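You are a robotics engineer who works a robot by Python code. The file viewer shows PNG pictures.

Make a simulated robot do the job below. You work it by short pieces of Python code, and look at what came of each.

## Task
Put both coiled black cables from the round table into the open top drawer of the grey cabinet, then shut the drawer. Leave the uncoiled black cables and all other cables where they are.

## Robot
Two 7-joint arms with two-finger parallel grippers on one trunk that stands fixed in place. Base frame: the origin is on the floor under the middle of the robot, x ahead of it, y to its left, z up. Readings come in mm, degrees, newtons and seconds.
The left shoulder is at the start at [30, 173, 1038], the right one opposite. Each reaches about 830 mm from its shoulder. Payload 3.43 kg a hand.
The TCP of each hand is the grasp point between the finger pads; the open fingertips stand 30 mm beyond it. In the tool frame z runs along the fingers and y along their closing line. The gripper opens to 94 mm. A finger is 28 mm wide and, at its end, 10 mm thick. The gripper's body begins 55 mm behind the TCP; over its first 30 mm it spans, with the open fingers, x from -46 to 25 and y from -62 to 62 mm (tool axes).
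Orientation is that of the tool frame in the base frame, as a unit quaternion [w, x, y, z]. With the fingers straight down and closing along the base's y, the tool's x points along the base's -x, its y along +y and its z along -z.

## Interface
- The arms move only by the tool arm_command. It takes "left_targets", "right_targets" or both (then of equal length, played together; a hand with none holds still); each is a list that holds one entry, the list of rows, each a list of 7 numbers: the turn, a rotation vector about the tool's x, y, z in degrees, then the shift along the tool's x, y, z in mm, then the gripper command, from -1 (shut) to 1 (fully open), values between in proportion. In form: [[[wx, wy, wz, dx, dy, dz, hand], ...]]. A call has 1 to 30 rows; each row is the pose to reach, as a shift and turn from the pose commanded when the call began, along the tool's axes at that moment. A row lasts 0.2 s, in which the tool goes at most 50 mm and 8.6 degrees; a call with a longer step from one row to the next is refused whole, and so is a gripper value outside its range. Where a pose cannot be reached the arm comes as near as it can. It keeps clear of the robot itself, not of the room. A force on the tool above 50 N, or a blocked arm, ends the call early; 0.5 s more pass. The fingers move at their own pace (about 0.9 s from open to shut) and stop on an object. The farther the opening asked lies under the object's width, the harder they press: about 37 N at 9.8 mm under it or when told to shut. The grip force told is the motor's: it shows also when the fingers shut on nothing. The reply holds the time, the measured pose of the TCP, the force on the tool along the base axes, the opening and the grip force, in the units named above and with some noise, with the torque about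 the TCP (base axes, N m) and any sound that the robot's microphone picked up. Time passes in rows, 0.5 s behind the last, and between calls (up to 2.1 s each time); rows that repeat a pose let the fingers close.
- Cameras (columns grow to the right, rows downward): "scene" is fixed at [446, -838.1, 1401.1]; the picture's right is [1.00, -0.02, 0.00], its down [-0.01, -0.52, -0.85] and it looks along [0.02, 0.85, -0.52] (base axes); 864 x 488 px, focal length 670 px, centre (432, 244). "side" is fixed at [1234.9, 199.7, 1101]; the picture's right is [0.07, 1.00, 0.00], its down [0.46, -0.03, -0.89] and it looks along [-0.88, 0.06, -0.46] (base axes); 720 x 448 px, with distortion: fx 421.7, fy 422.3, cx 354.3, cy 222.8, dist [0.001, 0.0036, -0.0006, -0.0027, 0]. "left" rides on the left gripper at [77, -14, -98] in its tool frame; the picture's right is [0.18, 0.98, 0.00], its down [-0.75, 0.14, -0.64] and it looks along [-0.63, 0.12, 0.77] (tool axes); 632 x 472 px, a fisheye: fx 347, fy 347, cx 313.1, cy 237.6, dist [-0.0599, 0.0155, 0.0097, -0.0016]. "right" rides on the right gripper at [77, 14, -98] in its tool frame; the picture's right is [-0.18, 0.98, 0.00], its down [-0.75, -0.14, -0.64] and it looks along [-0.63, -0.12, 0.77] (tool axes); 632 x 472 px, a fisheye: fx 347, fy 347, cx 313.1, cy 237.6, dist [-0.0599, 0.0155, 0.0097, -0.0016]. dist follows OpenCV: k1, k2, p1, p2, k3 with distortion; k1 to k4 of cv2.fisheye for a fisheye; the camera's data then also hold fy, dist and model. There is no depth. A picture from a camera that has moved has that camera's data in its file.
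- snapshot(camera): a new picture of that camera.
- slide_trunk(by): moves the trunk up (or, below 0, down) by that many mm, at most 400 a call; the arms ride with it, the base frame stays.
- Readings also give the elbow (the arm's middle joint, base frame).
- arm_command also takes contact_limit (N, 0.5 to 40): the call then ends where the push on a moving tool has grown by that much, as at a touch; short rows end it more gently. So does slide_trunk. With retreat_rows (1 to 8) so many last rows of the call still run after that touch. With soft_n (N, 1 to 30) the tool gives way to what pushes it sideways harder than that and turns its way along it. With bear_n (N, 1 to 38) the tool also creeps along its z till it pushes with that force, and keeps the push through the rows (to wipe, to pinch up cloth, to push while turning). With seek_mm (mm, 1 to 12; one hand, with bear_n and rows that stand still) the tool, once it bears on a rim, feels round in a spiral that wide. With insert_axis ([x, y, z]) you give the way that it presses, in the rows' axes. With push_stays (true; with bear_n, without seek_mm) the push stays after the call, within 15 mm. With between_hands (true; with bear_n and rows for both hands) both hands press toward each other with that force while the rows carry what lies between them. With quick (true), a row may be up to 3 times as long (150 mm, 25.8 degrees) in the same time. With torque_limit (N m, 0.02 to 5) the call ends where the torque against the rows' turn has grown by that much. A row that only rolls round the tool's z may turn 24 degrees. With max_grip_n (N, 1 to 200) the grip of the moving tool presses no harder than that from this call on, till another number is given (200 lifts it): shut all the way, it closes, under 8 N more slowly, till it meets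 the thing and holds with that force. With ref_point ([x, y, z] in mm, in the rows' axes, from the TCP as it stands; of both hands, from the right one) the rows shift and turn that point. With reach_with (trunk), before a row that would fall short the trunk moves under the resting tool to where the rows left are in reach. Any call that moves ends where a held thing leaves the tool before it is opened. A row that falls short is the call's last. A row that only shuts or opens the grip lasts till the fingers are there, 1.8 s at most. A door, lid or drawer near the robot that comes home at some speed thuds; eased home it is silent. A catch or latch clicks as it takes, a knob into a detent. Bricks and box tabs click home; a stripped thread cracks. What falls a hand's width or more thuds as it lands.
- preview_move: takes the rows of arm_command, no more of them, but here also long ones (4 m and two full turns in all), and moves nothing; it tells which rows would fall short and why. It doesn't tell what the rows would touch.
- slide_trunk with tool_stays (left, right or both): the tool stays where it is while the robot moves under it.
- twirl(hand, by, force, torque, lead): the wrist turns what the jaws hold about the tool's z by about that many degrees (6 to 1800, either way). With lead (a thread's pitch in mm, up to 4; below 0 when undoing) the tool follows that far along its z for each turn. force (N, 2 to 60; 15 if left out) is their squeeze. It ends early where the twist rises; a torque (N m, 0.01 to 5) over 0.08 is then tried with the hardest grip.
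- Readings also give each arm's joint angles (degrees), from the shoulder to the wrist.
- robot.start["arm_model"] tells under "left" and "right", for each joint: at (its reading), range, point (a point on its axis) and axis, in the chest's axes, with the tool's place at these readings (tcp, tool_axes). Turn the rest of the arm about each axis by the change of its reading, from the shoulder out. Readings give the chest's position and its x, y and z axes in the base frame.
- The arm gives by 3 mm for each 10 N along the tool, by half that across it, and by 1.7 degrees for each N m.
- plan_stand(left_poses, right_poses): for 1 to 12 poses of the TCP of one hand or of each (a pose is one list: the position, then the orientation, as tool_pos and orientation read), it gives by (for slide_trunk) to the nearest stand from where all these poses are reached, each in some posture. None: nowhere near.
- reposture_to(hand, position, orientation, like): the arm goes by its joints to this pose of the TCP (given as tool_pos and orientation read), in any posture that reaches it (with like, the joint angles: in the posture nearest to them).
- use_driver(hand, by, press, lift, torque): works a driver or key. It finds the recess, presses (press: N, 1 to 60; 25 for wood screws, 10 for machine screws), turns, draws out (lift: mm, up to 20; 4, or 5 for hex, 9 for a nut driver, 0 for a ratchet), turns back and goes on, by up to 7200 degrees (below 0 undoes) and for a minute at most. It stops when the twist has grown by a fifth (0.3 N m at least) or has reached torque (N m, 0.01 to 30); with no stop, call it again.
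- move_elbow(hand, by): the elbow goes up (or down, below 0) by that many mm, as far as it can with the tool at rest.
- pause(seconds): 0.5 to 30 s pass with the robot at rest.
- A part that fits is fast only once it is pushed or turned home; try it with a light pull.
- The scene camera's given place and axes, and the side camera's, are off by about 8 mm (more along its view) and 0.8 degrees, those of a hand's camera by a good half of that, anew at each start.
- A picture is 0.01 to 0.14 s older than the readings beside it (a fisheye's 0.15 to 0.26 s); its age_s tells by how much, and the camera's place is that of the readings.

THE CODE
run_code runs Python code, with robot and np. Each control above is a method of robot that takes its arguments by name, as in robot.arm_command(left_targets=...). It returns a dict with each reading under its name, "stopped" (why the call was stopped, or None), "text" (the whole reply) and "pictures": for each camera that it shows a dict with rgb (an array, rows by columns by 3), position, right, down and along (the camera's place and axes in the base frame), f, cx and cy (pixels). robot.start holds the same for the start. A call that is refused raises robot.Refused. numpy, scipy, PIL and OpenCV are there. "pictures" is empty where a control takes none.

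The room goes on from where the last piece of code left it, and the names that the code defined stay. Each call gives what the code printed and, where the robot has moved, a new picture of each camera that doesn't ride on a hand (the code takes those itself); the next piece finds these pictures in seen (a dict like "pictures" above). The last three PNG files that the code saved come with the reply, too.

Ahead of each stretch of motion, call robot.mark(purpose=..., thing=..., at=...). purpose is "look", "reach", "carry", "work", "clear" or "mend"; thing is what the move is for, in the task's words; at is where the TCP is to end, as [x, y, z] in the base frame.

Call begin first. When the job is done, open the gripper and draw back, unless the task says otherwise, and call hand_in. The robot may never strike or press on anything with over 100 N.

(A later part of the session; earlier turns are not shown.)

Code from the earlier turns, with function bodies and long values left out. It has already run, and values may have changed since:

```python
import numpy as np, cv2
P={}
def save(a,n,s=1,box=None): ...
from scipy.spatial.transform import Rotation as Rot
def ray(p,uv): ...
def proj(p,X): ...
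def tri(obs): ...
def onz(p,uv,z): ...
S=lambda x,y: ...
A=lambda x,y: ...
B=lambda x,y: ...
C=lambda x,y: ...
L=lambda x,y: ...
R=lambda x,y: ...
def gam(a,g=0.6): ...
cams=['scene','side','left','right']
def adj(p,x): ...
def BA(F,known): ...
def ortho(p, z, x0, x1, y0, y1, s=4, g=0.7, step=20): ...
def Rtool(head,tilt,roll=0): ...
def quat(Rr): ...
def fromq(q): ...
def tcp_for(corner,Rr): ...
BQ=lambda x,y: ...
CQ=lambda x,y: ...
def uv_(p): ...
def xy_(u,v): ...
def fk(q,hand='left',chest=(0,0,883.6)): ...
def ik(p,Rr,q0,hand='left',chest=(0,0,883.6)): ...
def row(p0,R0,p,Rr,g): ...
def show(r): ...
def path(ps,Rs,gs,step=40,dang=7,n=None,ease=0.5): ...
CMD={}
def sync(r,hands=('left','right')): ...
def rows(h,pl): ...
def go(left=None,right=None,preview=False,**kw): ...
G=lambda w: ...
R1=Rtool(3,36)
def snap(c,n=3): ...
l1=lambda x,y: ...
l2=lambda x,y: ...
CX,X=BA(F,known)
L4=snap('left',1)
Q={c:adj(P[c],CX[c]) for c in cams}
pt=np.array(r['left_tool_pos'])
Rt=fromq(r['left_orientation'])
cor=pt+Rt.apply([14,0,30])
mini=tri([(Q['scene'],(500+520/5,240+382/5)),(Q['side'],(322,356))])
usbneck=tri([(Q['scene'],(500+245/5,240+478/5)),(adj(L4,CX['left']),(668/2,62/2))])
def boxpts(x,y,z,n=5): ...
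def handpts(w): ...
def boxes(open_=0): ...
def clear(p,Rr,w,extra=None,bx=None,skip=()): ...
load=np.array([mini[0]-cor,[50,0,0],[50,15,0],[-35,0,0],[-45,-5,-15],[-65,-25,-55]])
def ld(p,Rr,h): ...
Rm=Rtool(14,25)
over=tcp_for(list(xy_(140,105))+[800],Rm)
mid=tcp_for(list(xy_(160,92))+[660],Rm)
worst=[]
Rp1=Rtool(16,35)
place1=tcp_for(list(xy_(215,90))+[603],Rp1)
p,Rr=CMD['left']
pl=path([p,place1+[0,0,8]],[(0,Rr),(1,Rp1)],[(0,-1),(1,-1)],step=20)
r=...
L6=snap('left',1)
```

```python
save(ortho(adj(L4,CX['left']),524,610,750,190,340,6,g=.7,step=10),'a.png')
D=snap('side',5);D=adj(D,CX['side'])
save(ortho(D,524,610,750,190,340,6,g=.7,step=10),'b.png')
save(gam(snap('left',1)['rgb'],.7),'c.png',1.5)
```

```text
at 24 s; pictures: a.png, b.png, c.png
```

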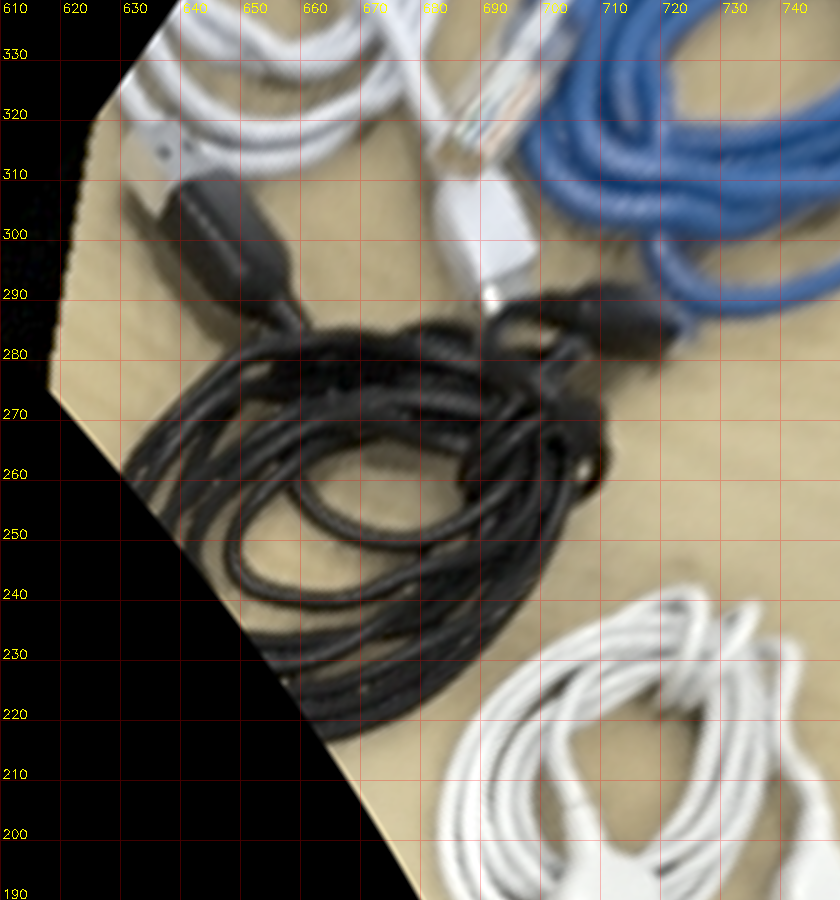

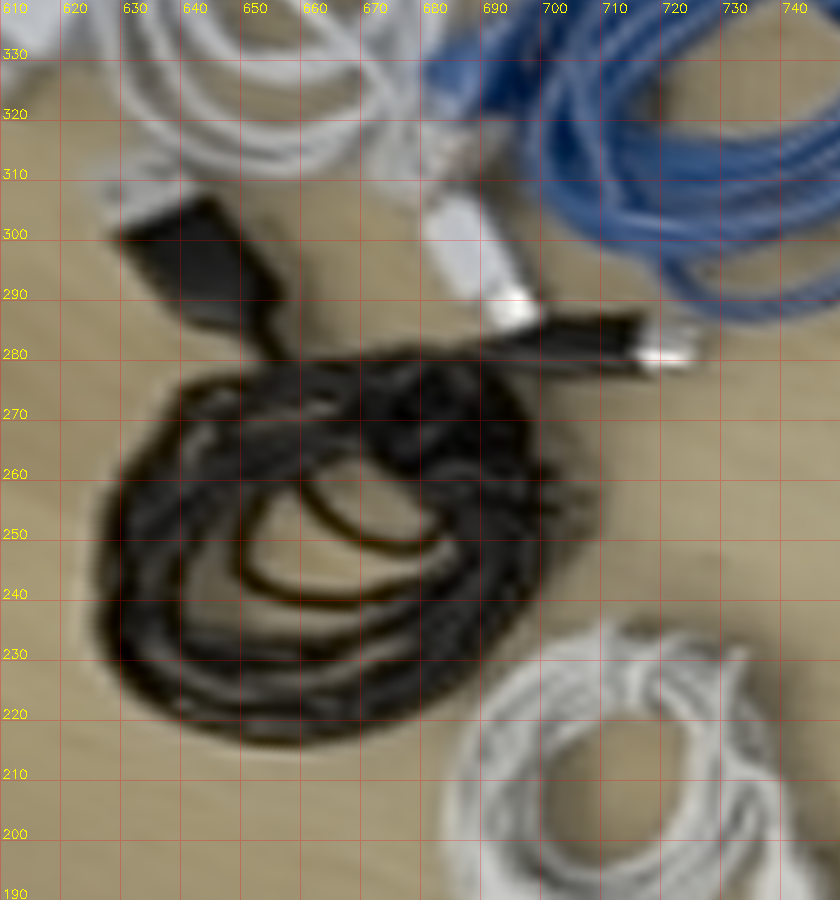

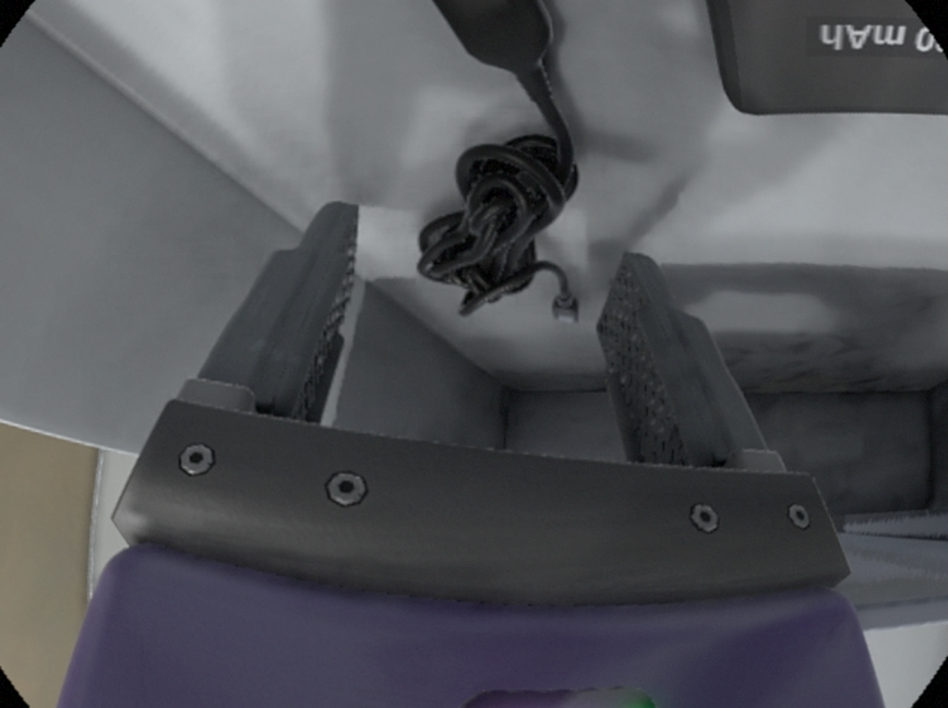

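```python
R2=Rtool(-3,28)
g2=tcp_for((664.5,249,520.5),R2)
pre2=g2+[-6,0,42]
p,Rr=CMD['left']
Rm=Rtool(12,25)
w1=tcp_for(list(xy_(165,92))+[670],Rm);w2=tcp_for(list(xy_(150,80))+[765],Rm)
w3=tcp_for((640,235,750),R2)
pl=path([p,w1,w2,w3,pre2],[(0,Rr),(.17,Rm),(.3,Rm),(.8,R2),(1,R2)],[(0,G(72)),(.4,G(72)),(.6,G(76)),(1,G(76))],step=42)
worst=[]
for pp,RR,g in pl:
    c=pp+RR.apply([14,0,30]);cl=clear(pp,RR,76);worst.append(cl[0][0]);print(uv_(c).round(),c[2].round(),cl)
print(clear(g2,R2,76))
go(pl,preview=True)
if min(worst)>=18:
    robot.mark(purpose='reach',thing='second coiled black cable',at=[float(x) for x in g2.round()])
    r=go(pl)
    L7=snap('left',3);save(L7['rgb'],'a.png',2)
    save(ortho(adj(L7,CX['left']),524,610,750,190,340,6,g=.7,step=10),'b.png')
    save(gam(snap('side',3)['rgb'],.7),'c.png',6,(310,280,460,420))
```

```text
[207.  90.] 615.0 [(18, 'tip', 'sideN'), (19, 'finger', 'sideN'), (26, 'body', 'top')]
[198.  90.] 628.0 [(18, 'tip', 'sideN'), (19, 'finger', 'sideN'), (28, 'finger', 'top')]
[187.  90.] 644.0 [(18, 'tip', 'sideN'), (19, 'finger', 'sideN'), (28, 'finger', 'top')]
[176.  90.] 663.0 [(17, 'tip', 'sideN'), (24, 'finger', 'sideN'), (30, 'finger', 'top')]
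[165.  89.] 688.0 [(24, 'tip', 'sideN'), (34, 'tip', 'top'), (41, 'finger', 'top')]
[157.  86.] 718.0 [(45, 'tip', 'sideN'), (46, 'tip', 'top'), (63, 'finger', 'top')]
[157.  67.] 745.0 [(63, 'tip', 'top'), (64, 'tip', 'sideN'), (84, 'finger', 'top')]
[165.  31.] 756.0 [(67, 'tip', 'top'), (76, 'tip', 'sideN'), (88, 'tip', 'cabN')]
[176.  -9.] 758.0 [(63, 'tip', 'top'), (74, 'tip', 'cabN'), (76, 'tip', 'sideN')]
[187. -49.] 756.0 [(55, 'tip', 'top'), (67, 'tip', 'cabN'), (75, 'finger', 'top')]
[199. -85.] 741.0 [(61, 'tip', 'top'), (68, 'finger', 'top'), (68, 'tip', 'cabN')]
[ 210. -112.] 716.0 [(71, 'finger', 'top'), (75, 'finger', 'cabN'), (76, 'tip', 'top')]
[ 218. -129.] 686.0 [(76, 'body', 'top'), (77, 'finger', 'top'), (81, 'finger', 'cabN')]
[ 224. -138.] 657.0 [(68, 'cam', 'sideN'), (69, 'body', 'top'), (76, 'body', 'cabN')]
[ 229. -144.] 632.0 [(54, 'cam', 'sideN'), (66, 'body', 'top'), (73, 'body', 'cabN')]
[ 232. -147.] 610.0 [(49, 'cam', 'sideN'), (63, 'body', 'top'), (71, 'body', 'cabN')]
[ 235. -149.] 592.0 [(50, 'cam', 'sideN'), (60, 'body', 'top'), (68, 'body', 'cabN')]
[ 237. -149.] 576.0 [(51, 'cam', 'sideN'), (59, 'body', 'top'), (68, 'body', 'cabN')]
[ 238. -150.] 562.0 [(51, 'cam', 'sideN'), (61, 'body', 'top'), (67, 'body', 'cabN')]
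[(54, 'wrist', 'sideN'), (56, 'cam', 'sideN'), (57, 'wrist', 'top')]
every row is in reach
at 24 s; pictures: scene, side
```

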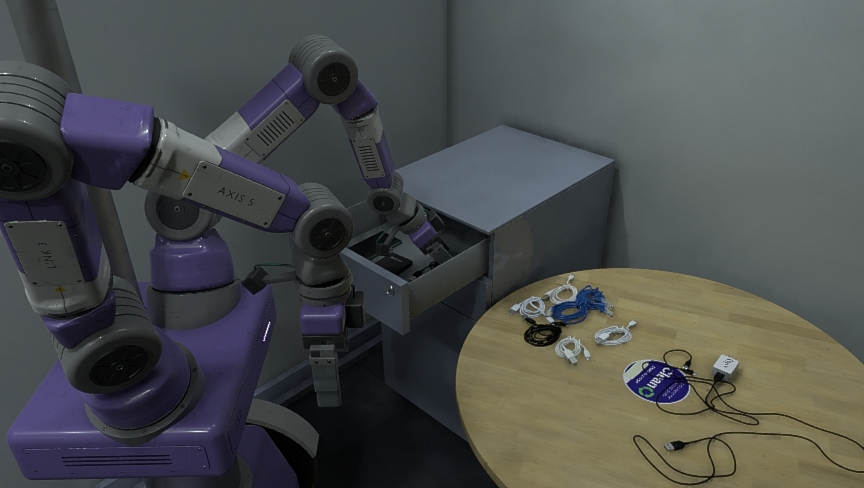

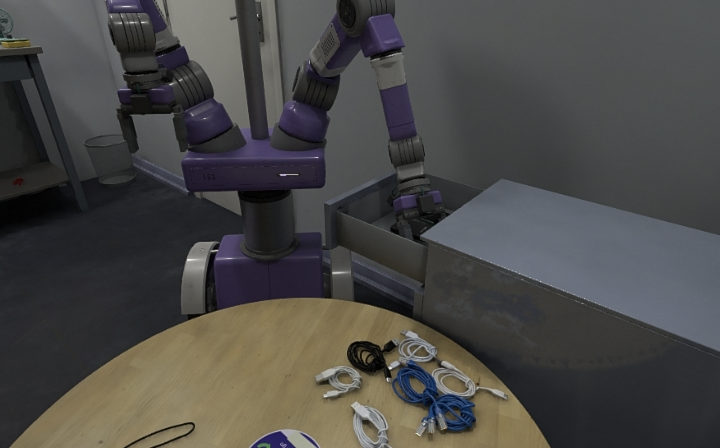

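```python
w1=tcp_for(list(xy_(165,99))+[670],Rm);w2=tcp_for(list(xy_(150,84))+[760],Rm)
pl=path([p,w1,w2,w3,pre2],[(0,Rr),(.17,Rm),(.3,Rm),(.8,R2),(1,R2)],[(0,G(72)),(.4,G(72)),(.45,G(76)),(1,G(76))],step=42)
worst=[clear(pp,RR,76)[0] for pp,RR,g in pl];print(worst)
if min(worst)[0]>=18:
    robot.mark(purpose='reach',thing='second coiled black cable',at=[float(x) for x in g2.round()])
    r=go(pl)
    L7=snap('left',3);save(L7['rgb'],'a.png',2)
    save(ortho(adj(L7,CX['left']),524,610,750,190,340,6,g=.7,step=10),'b.png')
    save(gam(snap('side',3)['rgb'],.7),'c.png',6,(310,280,460,420))
```

```text
[(19, 'tip', 'sideN'), (20, 'tip', 'sideN'), (21, 'tip', 'sideN'), (22, 'tip', 'sideN'), (28, 'tip', 'sideN'), (46, 'tip', 'top'), (61, 'tip', 'top'), (64, 'tip', 'top'), (60, 'tip', 'top'), (53, 'tip', 'top'), (59, 'tip', 'top'), (70, 'finger', 'top'), (75, 'body', 'top'), (68, 'cam', 'sideN'), (54, 'cam', 'sideN'), (49, 'cam', 'sideN'), (50, 'cam', 'sideN'), (51, 'cam', 'sideN'), (51, 'cam', 'sideN')]
stopped: None
time: 28.2
left_tool_pos: [657.0, 250.1, 593.7]
left_orientation: [0.245, 0.029, 0.969, -0.005]
left_contact_force: [-0.4, 0.6, -0.3]
left_ft_torque: [-0.02, -0.01, -0.01]
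left_grip_width: 76.1
left_finger_force: 0.0
left_joint angles: [13.2, 64.0, 1.8, 70.7, -41.5, 17.1, 15.6]
left_elbow: [329.7, 274.3, 964.5]
right_tool_pos: [310.5, -168.7, 832.7]
right_orientation: [0.0, 0.0, 1.0, 0.0]
right_contact_force: [0.8, 0.6, 0.2]
right_ft_torque: [0.04, -0.02, -0.02]
right_grip_width: 93.8
right_finger_force: 0.0
right_joint angles: [-34.1, 2.0, -23.0, 131.6, -23.9, 53.1, 26.7]
right_elbow: [75.2, -272.8, 1192.0]
left joints allow a turn about the tool's z of: [200.0, -230.0]
trunk travel left (down, up): [0.0, 410.0]
chest position: [0.2, 0.5, 883.6]
chest axes: [[1.0, 0.0, 0.0001], [0.0, 1.0, 0.0001], [-0.0001, -0.0001, 1.0]]
at 28 s; pictures: scene, side, a.png, b.png, c.png
```

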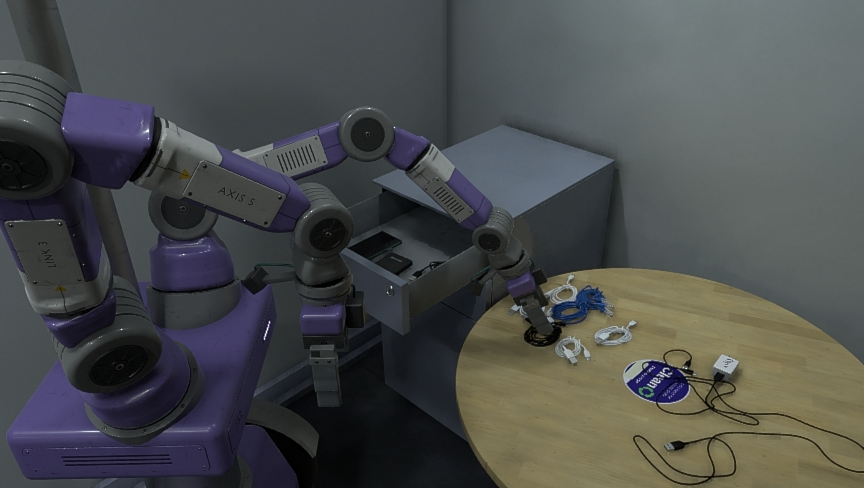

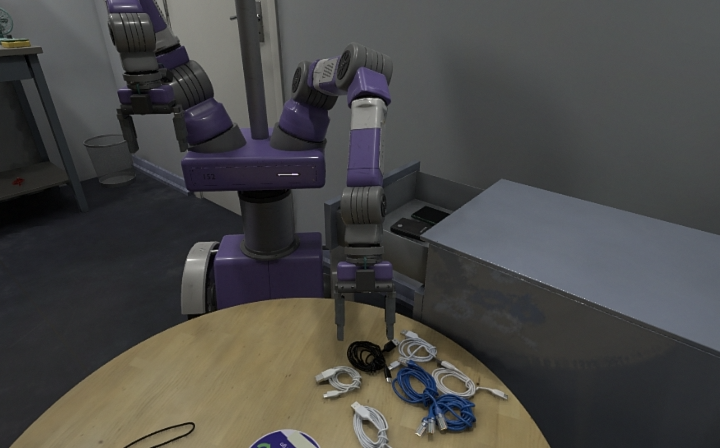

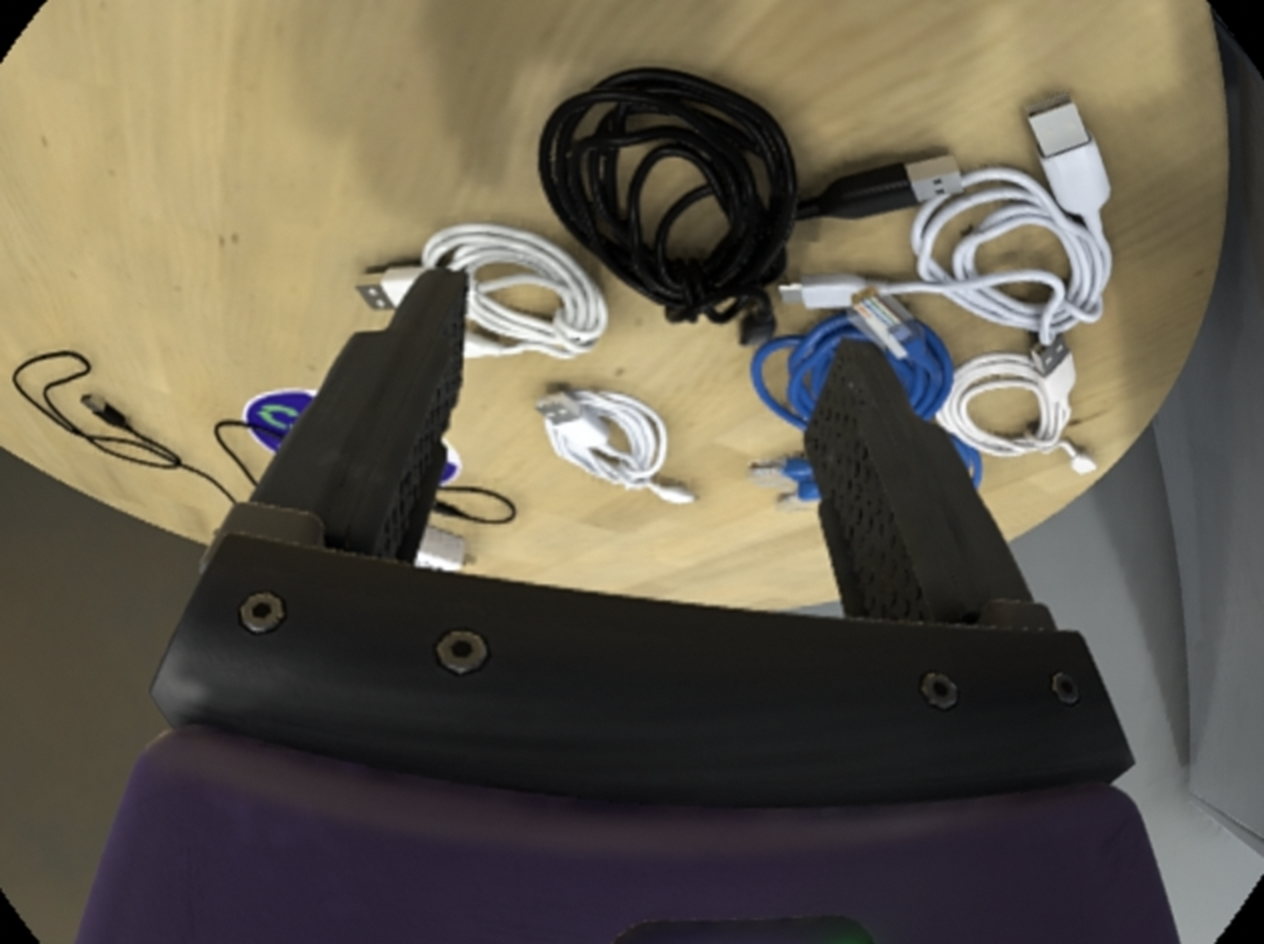

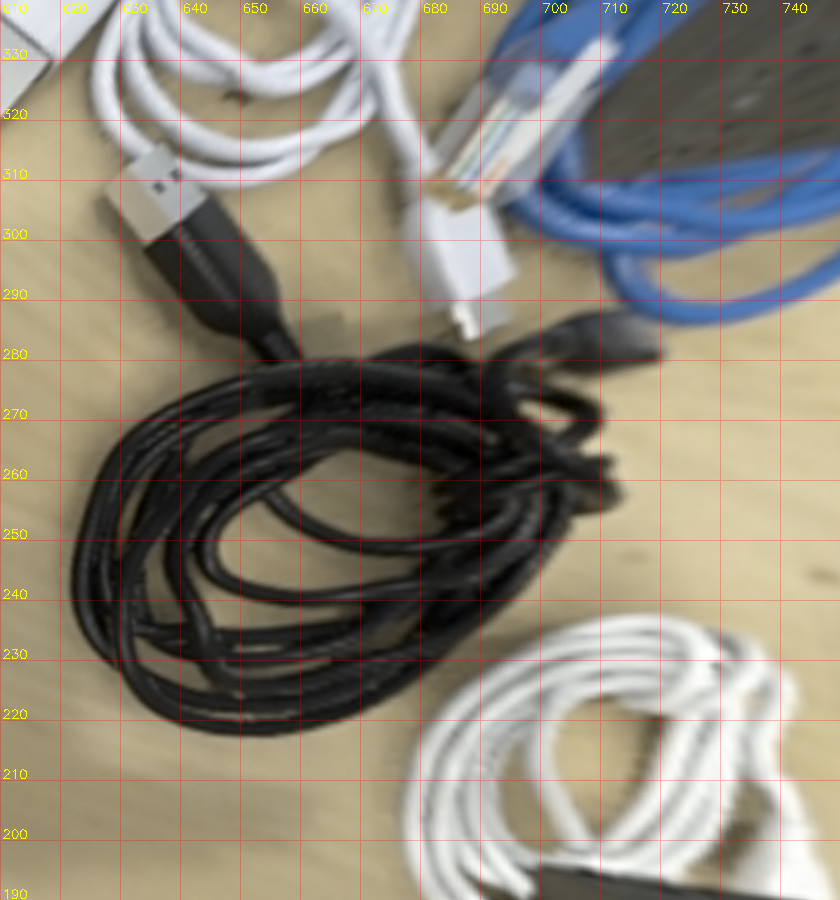

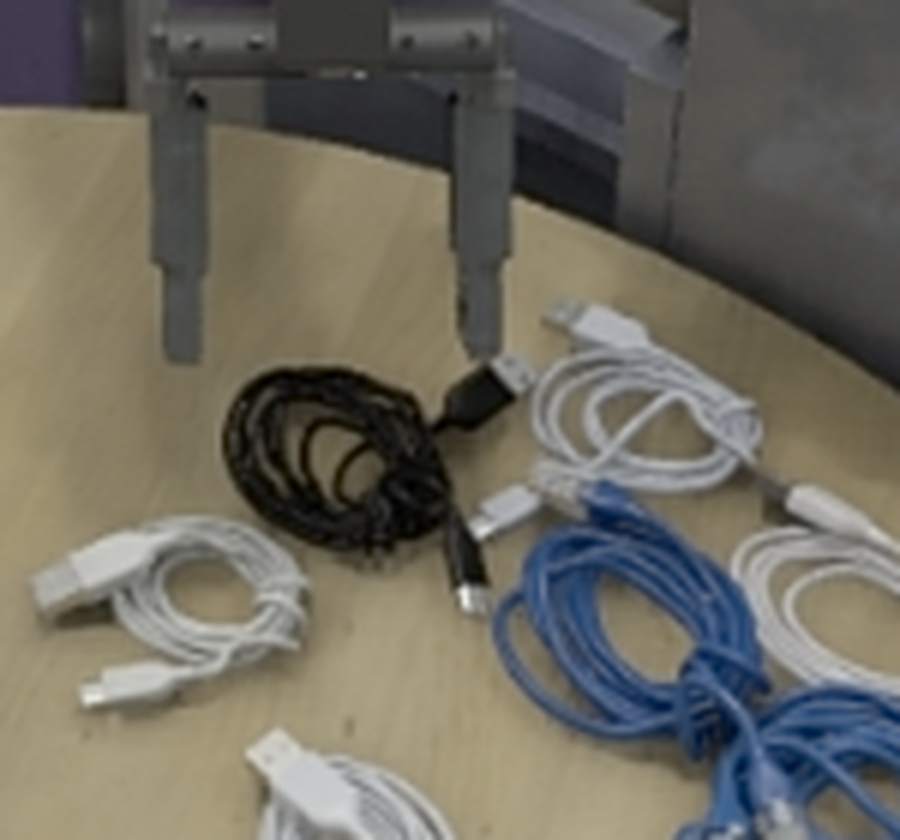

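```python
g2=tcp_for((662,248.5,520.3),R2)
robot.mark(purpose='reach',thing='second coiled black cable',at=[float(x) for x in g2.round()])
p,Rr=CMD['left']
r=go(path([p,g2+[0,0,25],g2+[0,0,9]],[(0,R2),(1,R2)],[(0,G(76)),(1,G(76))],step=16))
r=go([(g2+[0,0,z],R2,G(76)) for z in (6,3.5,1.5,0)],contact_limit=4)
print('corner',np.array(r['left_tool_pos'])+fromq(r['left_orientation']).apply([14,0,30]))
L8=snap('left',1);save(L8['rgb'],'a.png',2)
save(gam(snap('side',3)['rgb'],.7),'c.png',6,(310,280,460,420))
```

```text
stopped: None
time: 29.1
left_tool_pos: [660.4, 249.0, 563.0]
left_orientation: [0.245, 0.029, 0.969, -0.005]
left_contact_force: [0.4, 0.2, -1.0]
left_ft_torque: [0.0, -0.04, -0.02]
left_grip_width: 76.1
left_finger_force: 0.0
left_joint angles: [13.9, 68.9, 1.4, 66.7, -41.5, 15.9, 15.1]
left_elbow: [333.2, 273.2, 934.6]
right_tool_pos: [310.6, -168.7, 832.7]
right_orientation: [0.0, 0.0, 1.0, 0.0]
right_contact_force: [-0.4, 0.1, -0.2]
right_ft_torque: [-0.03, -0.01, 0.01]
right_grip_width: 93.8
right_finger_force: 0.0
right_joint angles: [-34.1, 1.9, -23.0, 131.6, -23.9, 53.1, 26.7]
right_elbow: [75.2, -272.8, 1192.0]
left joints allow a turn about the tool's z of: [200.0, -230.0]
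trunk travel left (down, up): [0.0, 410.0]
chest position: [0.2, 0.5, 883.6]
chest axes: [[1.0, 0.0, 0.0], [0.0, 1.0, 0.0], [0.0, 0.0, 1.0]]
stopped: None
time: 30.3
left_tool_pos: [660.4, 249.3, 553.6]
left_orientation: [0.245, 0.029, 0.969, -0.005]
left_contact_force: [-0.1, 0.3, -0.5]
left_ft_torque: [0.01, 0.0, 0.02]
left_grip_width: 76.1
left_finger_force: 0.0
left_joint angles: [14.1, 70.2, 1.2, 65.7, -41.5, 15.4, 15.0]
left_elbow: [334.6, 271.2, 928.8]
right_tool_pos: [310.5, -168.7, 832.7]
right_orientation: [0.0, 0.0, 1.0, 0.0]
right_contact_force: [0.2, -1.3, 0.3]
right_ft_torque: [0.02, -0.03, 0.0]
right_grip_width: 93.8
right_finger_force: 0.0
right_joint angles: [-34.1, 2.0, -23.0, 131.6, -23.9, 53.1, 26.7]
right_elbow: [75.2, -272.8, 1192.0]
left joints allow a turn about the tool's z of: [200.0, -230.0]
trunk travel left (down, up): [0.0, 410.0]
chest position: [0.2, 0.5, 883.6]
chest axes: [[1.0, 0.0, 0.0], [0.0, 1.0, 0.0], [0.0, 0.0, 1.0]]
corner [662.34220745 249.33553326 520.55114877]
at 30 s; pictures: scene, side, a.png, c.png
```

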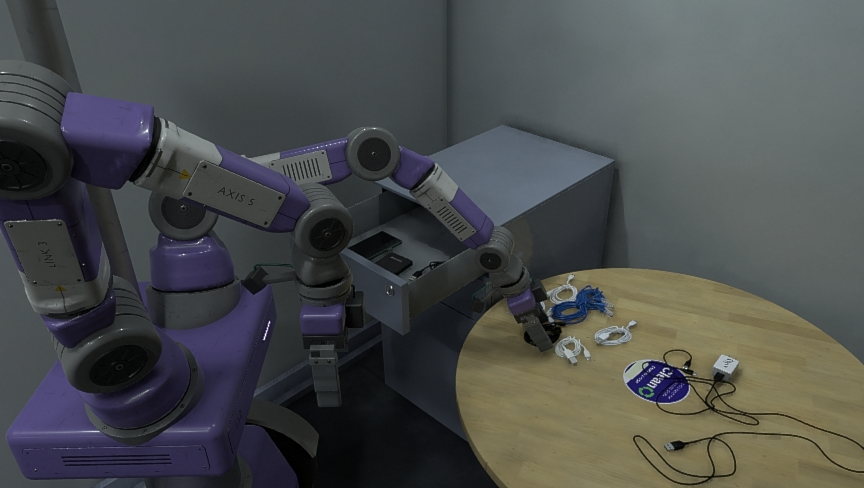

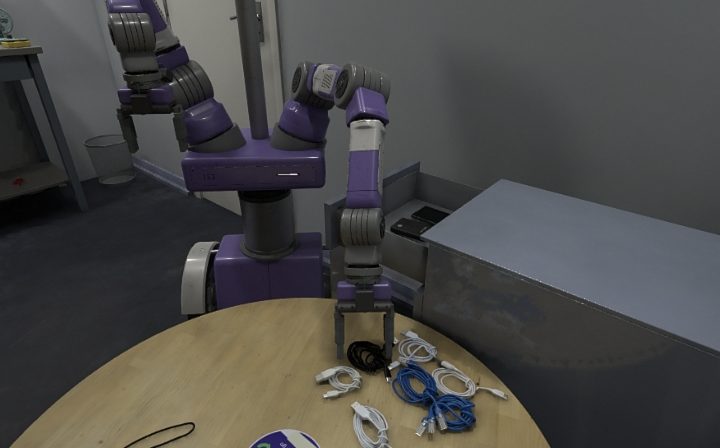

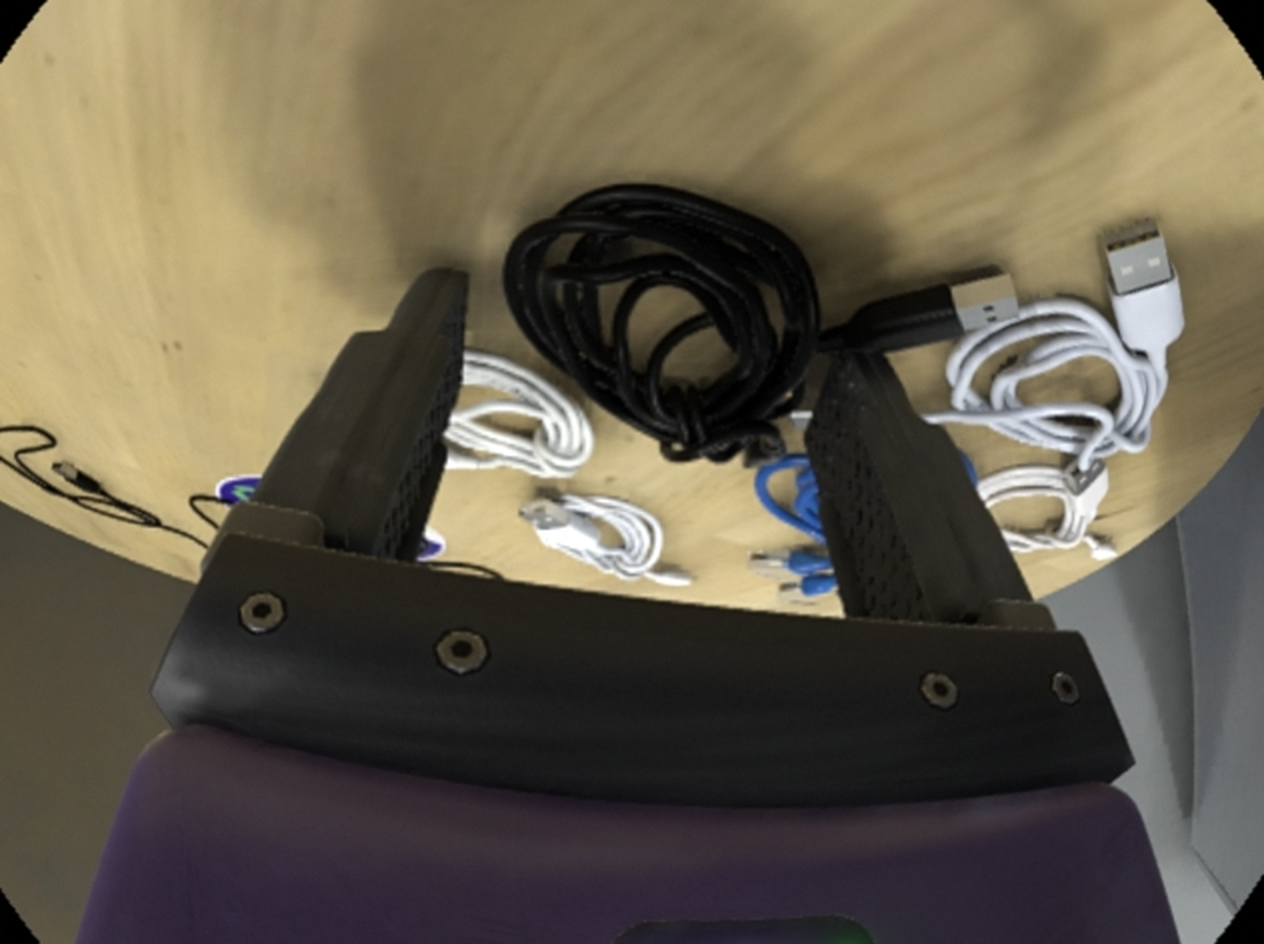

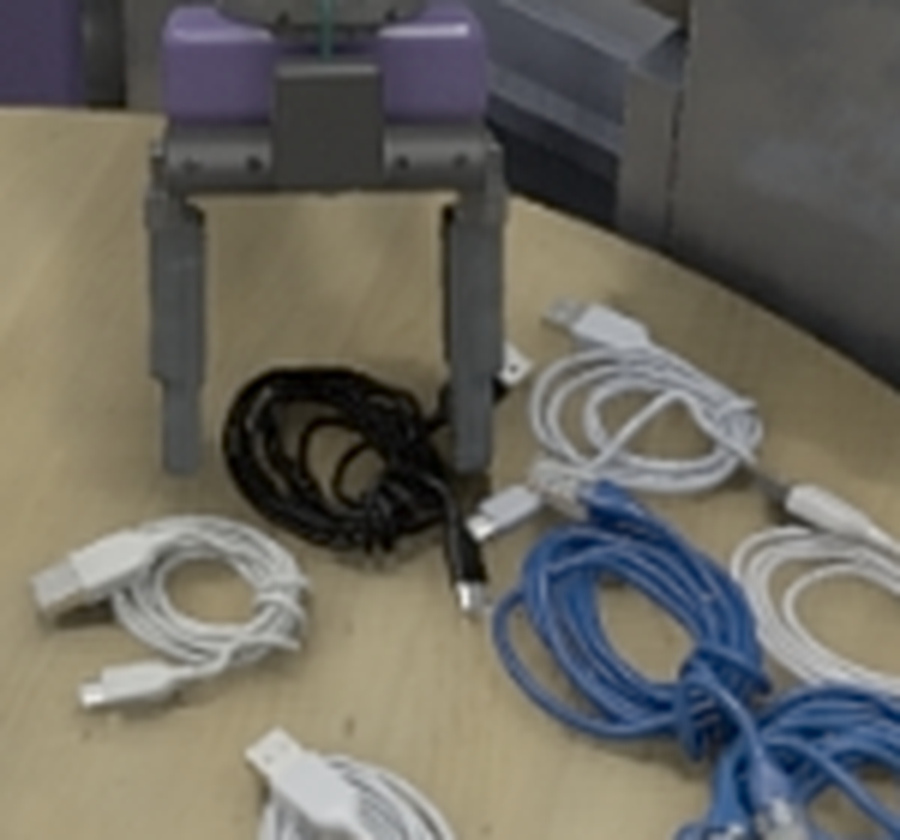

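```python
r=go([(*CMD['left'],-1)]*5,max_grip_n=18)
L9=snap('left',1);save(L9['rgb'],'a.png',2)
save(gam(snap('side',1)['rgb'],.7),'c.png',6,(310,280,460,420))
```

```text
stopped: None
time: 34.0
left_tool_pos: [660.6, 249.0, 554.1]
left_orientation: [0.242, 0.029, 0.97, -0.004]
left_contact_force: [1.3, -0.1, 0.4]
left_mean force: [-0.14, 0.37, 0.52]
left_ft_torque: [-0.02, -0.04, -0.03]
left_grip_width: 24.5
left_finger_force: 16.6
left_joint angles: [14.2, 70.5, 1.7, 65.0, -41.4, 16.4, 14.5]
left_elbow: [337.4, 268.9, 926.4]
right_tool_pos: [310.5, -168.7, 832.7]
right_orientation: [0.0, 0.0, 1.0, 0.0]
right_contact_force: [0.4, 0.3, 0.4]
right_mean force: [-0.06, 0.09, -0.04]
right_ft_torque: [-0.05, -0.02, -0.01]
right_grip_width: 93.8
right_finger_force: 0.0
right_joint angles: [-34.1, 2.0, -23.0, 131.6, -23.9, 53.1, 26.7]
right_elbow: [75.2, -272.8, 1192.0]
left joints allow a turn about the tool's z of: [200.0, -230.0]
trunk travel left (down, up): [0.0, 410.0]
chest position: [0.2, 0.5, 883.6]
chest axes: [[1.0, 0.0, 0.0], [0.0, 1.0, 0.0], [0.0, 0.0, 1.0]]
at 34 s; pictures: scene, side, a.png, c.png
```

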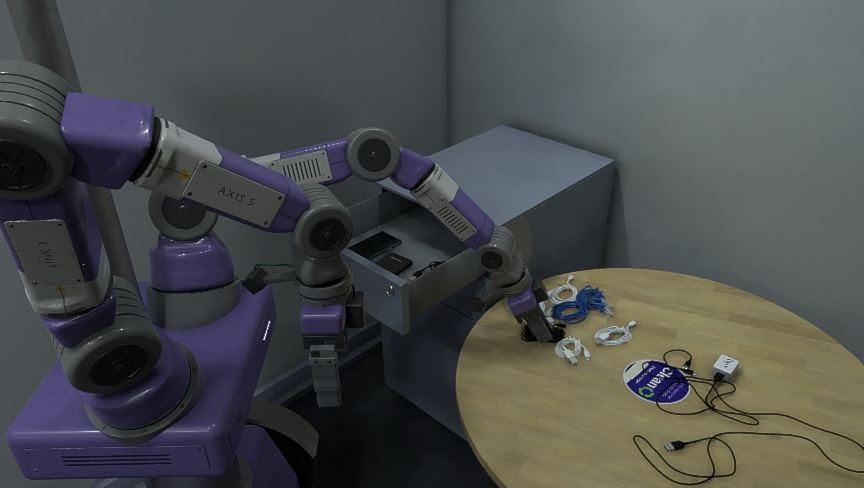

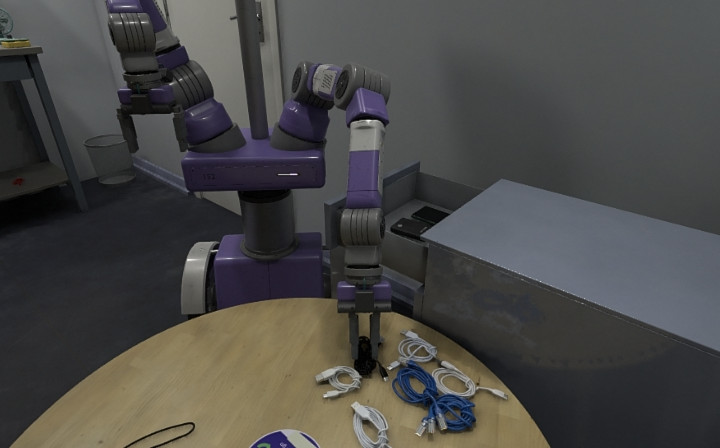

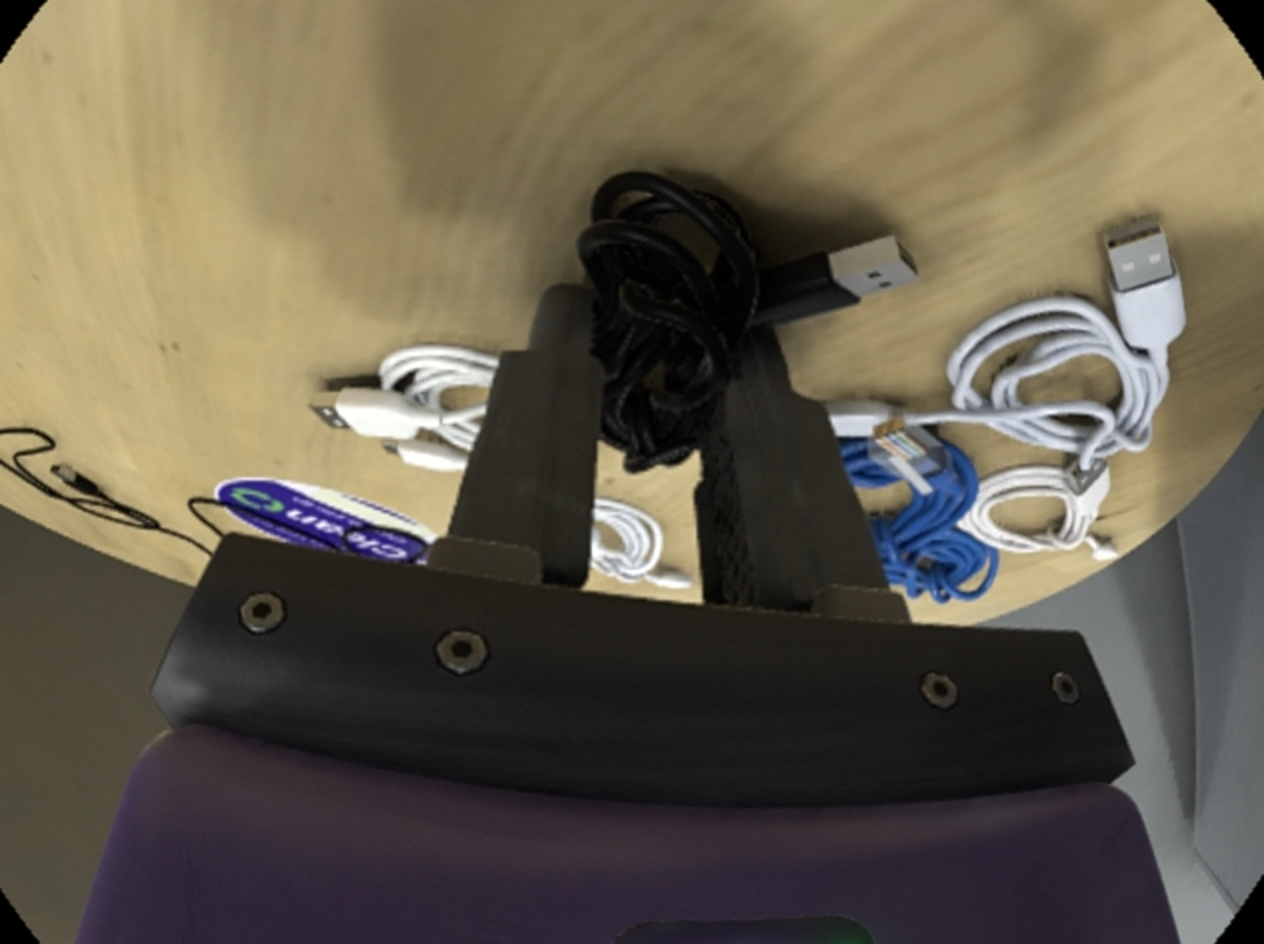

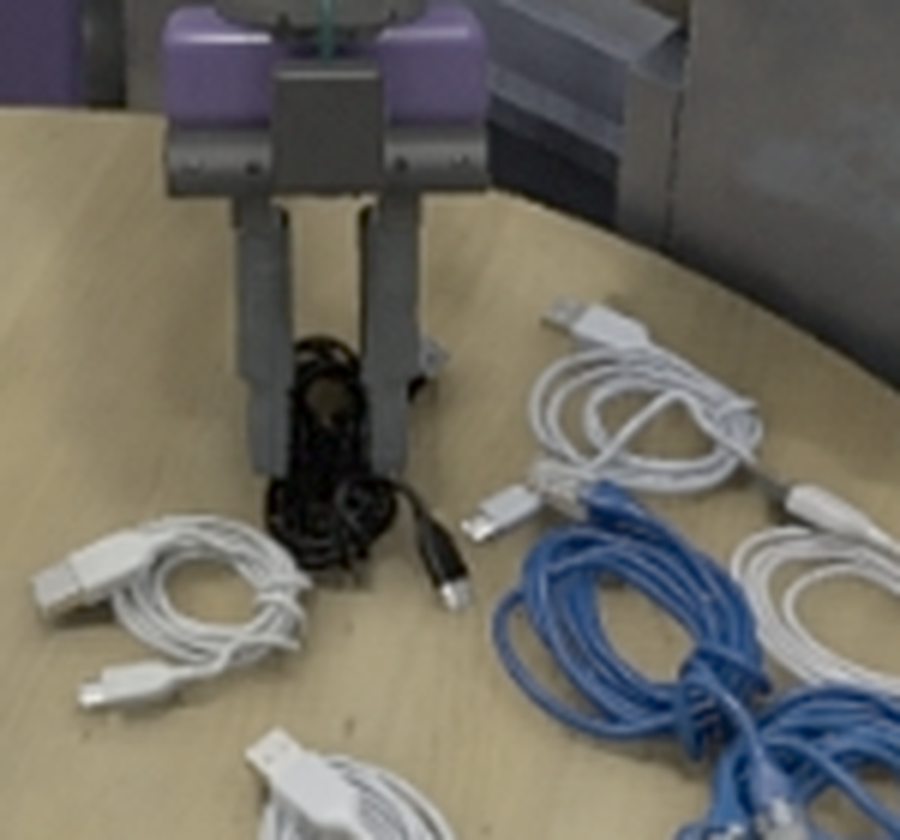

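```python
print('coil1 usb end',uv_(onz(Q['scene'],(412,277),600)))
Rp2=Rtool(-53,28)
place2=tcp_for(list(xy_(85,88))+[603],Rp2)
print(clear(place2,Rp2,55))
robot.mark(purpose='carry',thing='second coiled black cable',at=[float(x) for x in place2.round()])
p,Rr=CMD['left']
pl=path([p,p+[0,0,60],p+[-10,-6,120]],[(0,R2),(1,R2)],[(0,-1),(1,-1)],step=30)
print([clear(pp,RR,25)[0] for pp,RR,g in pl])
r=go(pl)
L10=snap('left',1);save(L10['rgb'],'a.png',2)
save(gam(snap('side',1)['rgb'],.7),'c.png',5,(310,250,510,440))
save(gam(snap('scene',1)['rgb'],.7),'b.png',5,(470,220,650,390))
```

```text
coil1 usb end [133.99312398 114.66447892]
[(14, 'body', 'front'), (22, 'finger', 'front'), (26, 'tip', 'front')]
[(54, 'cam', 'sideN'), (54, 'cam', 'sideN'), (53, 'cam', 'sideN'), (53, 'cam', 'sideN'), (58, 'cam', 'sideN'), (64, 'cam', 'sideN')]
stopped: None
time: 35.7
left_tool_pos: [647.5, 241.4, 672.6]
left_orientation: [0.241, 0.029, 0.97, -0.005]
left_contact_force: [0.8, -0.2, -0.4]
left_ft_torque: [-0.03, -0.01, 0.04]
left_grip_width: 24.3
left_finger_force: 15.1
left_joint angles: [11.3, 53.3, 4.4, 77.4, -41.3, 23.1, 16.6]
left_elbow: [304.6, 280.2, 1016.7]
right_tool_pos: [310.5, -168.6, 832.7]
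right_orientation: [0.0, 0.0, 1.0, 0.0]
right_contact_force: [-0.4, 0.1, 0.2]
right_ft_torque: [0.02, 0.0, 0.0]
right_grip_width: 93.8
right_finger_force: 0.1
right_joint angles: [-34.2, 1.9, -23.0, 131.5, -23.9, 53.3, 26.7]
right_elbow: [74.1, -274.4, 1188.7]
left joints allow a turn about the tool's z of: [200.0, -230.0]
trunk travel left (down, up): [0.0, 410.0]
chest position: [-0.5, 0.5, 882.4]
chest axes: [[1.0, 0.0, 0.0], [0.0, 1.0, -0.0001], [0.0, 0.0001, 1.0]]
at 36 s; pictures: scene, side, a.png, c.png, b.png
```

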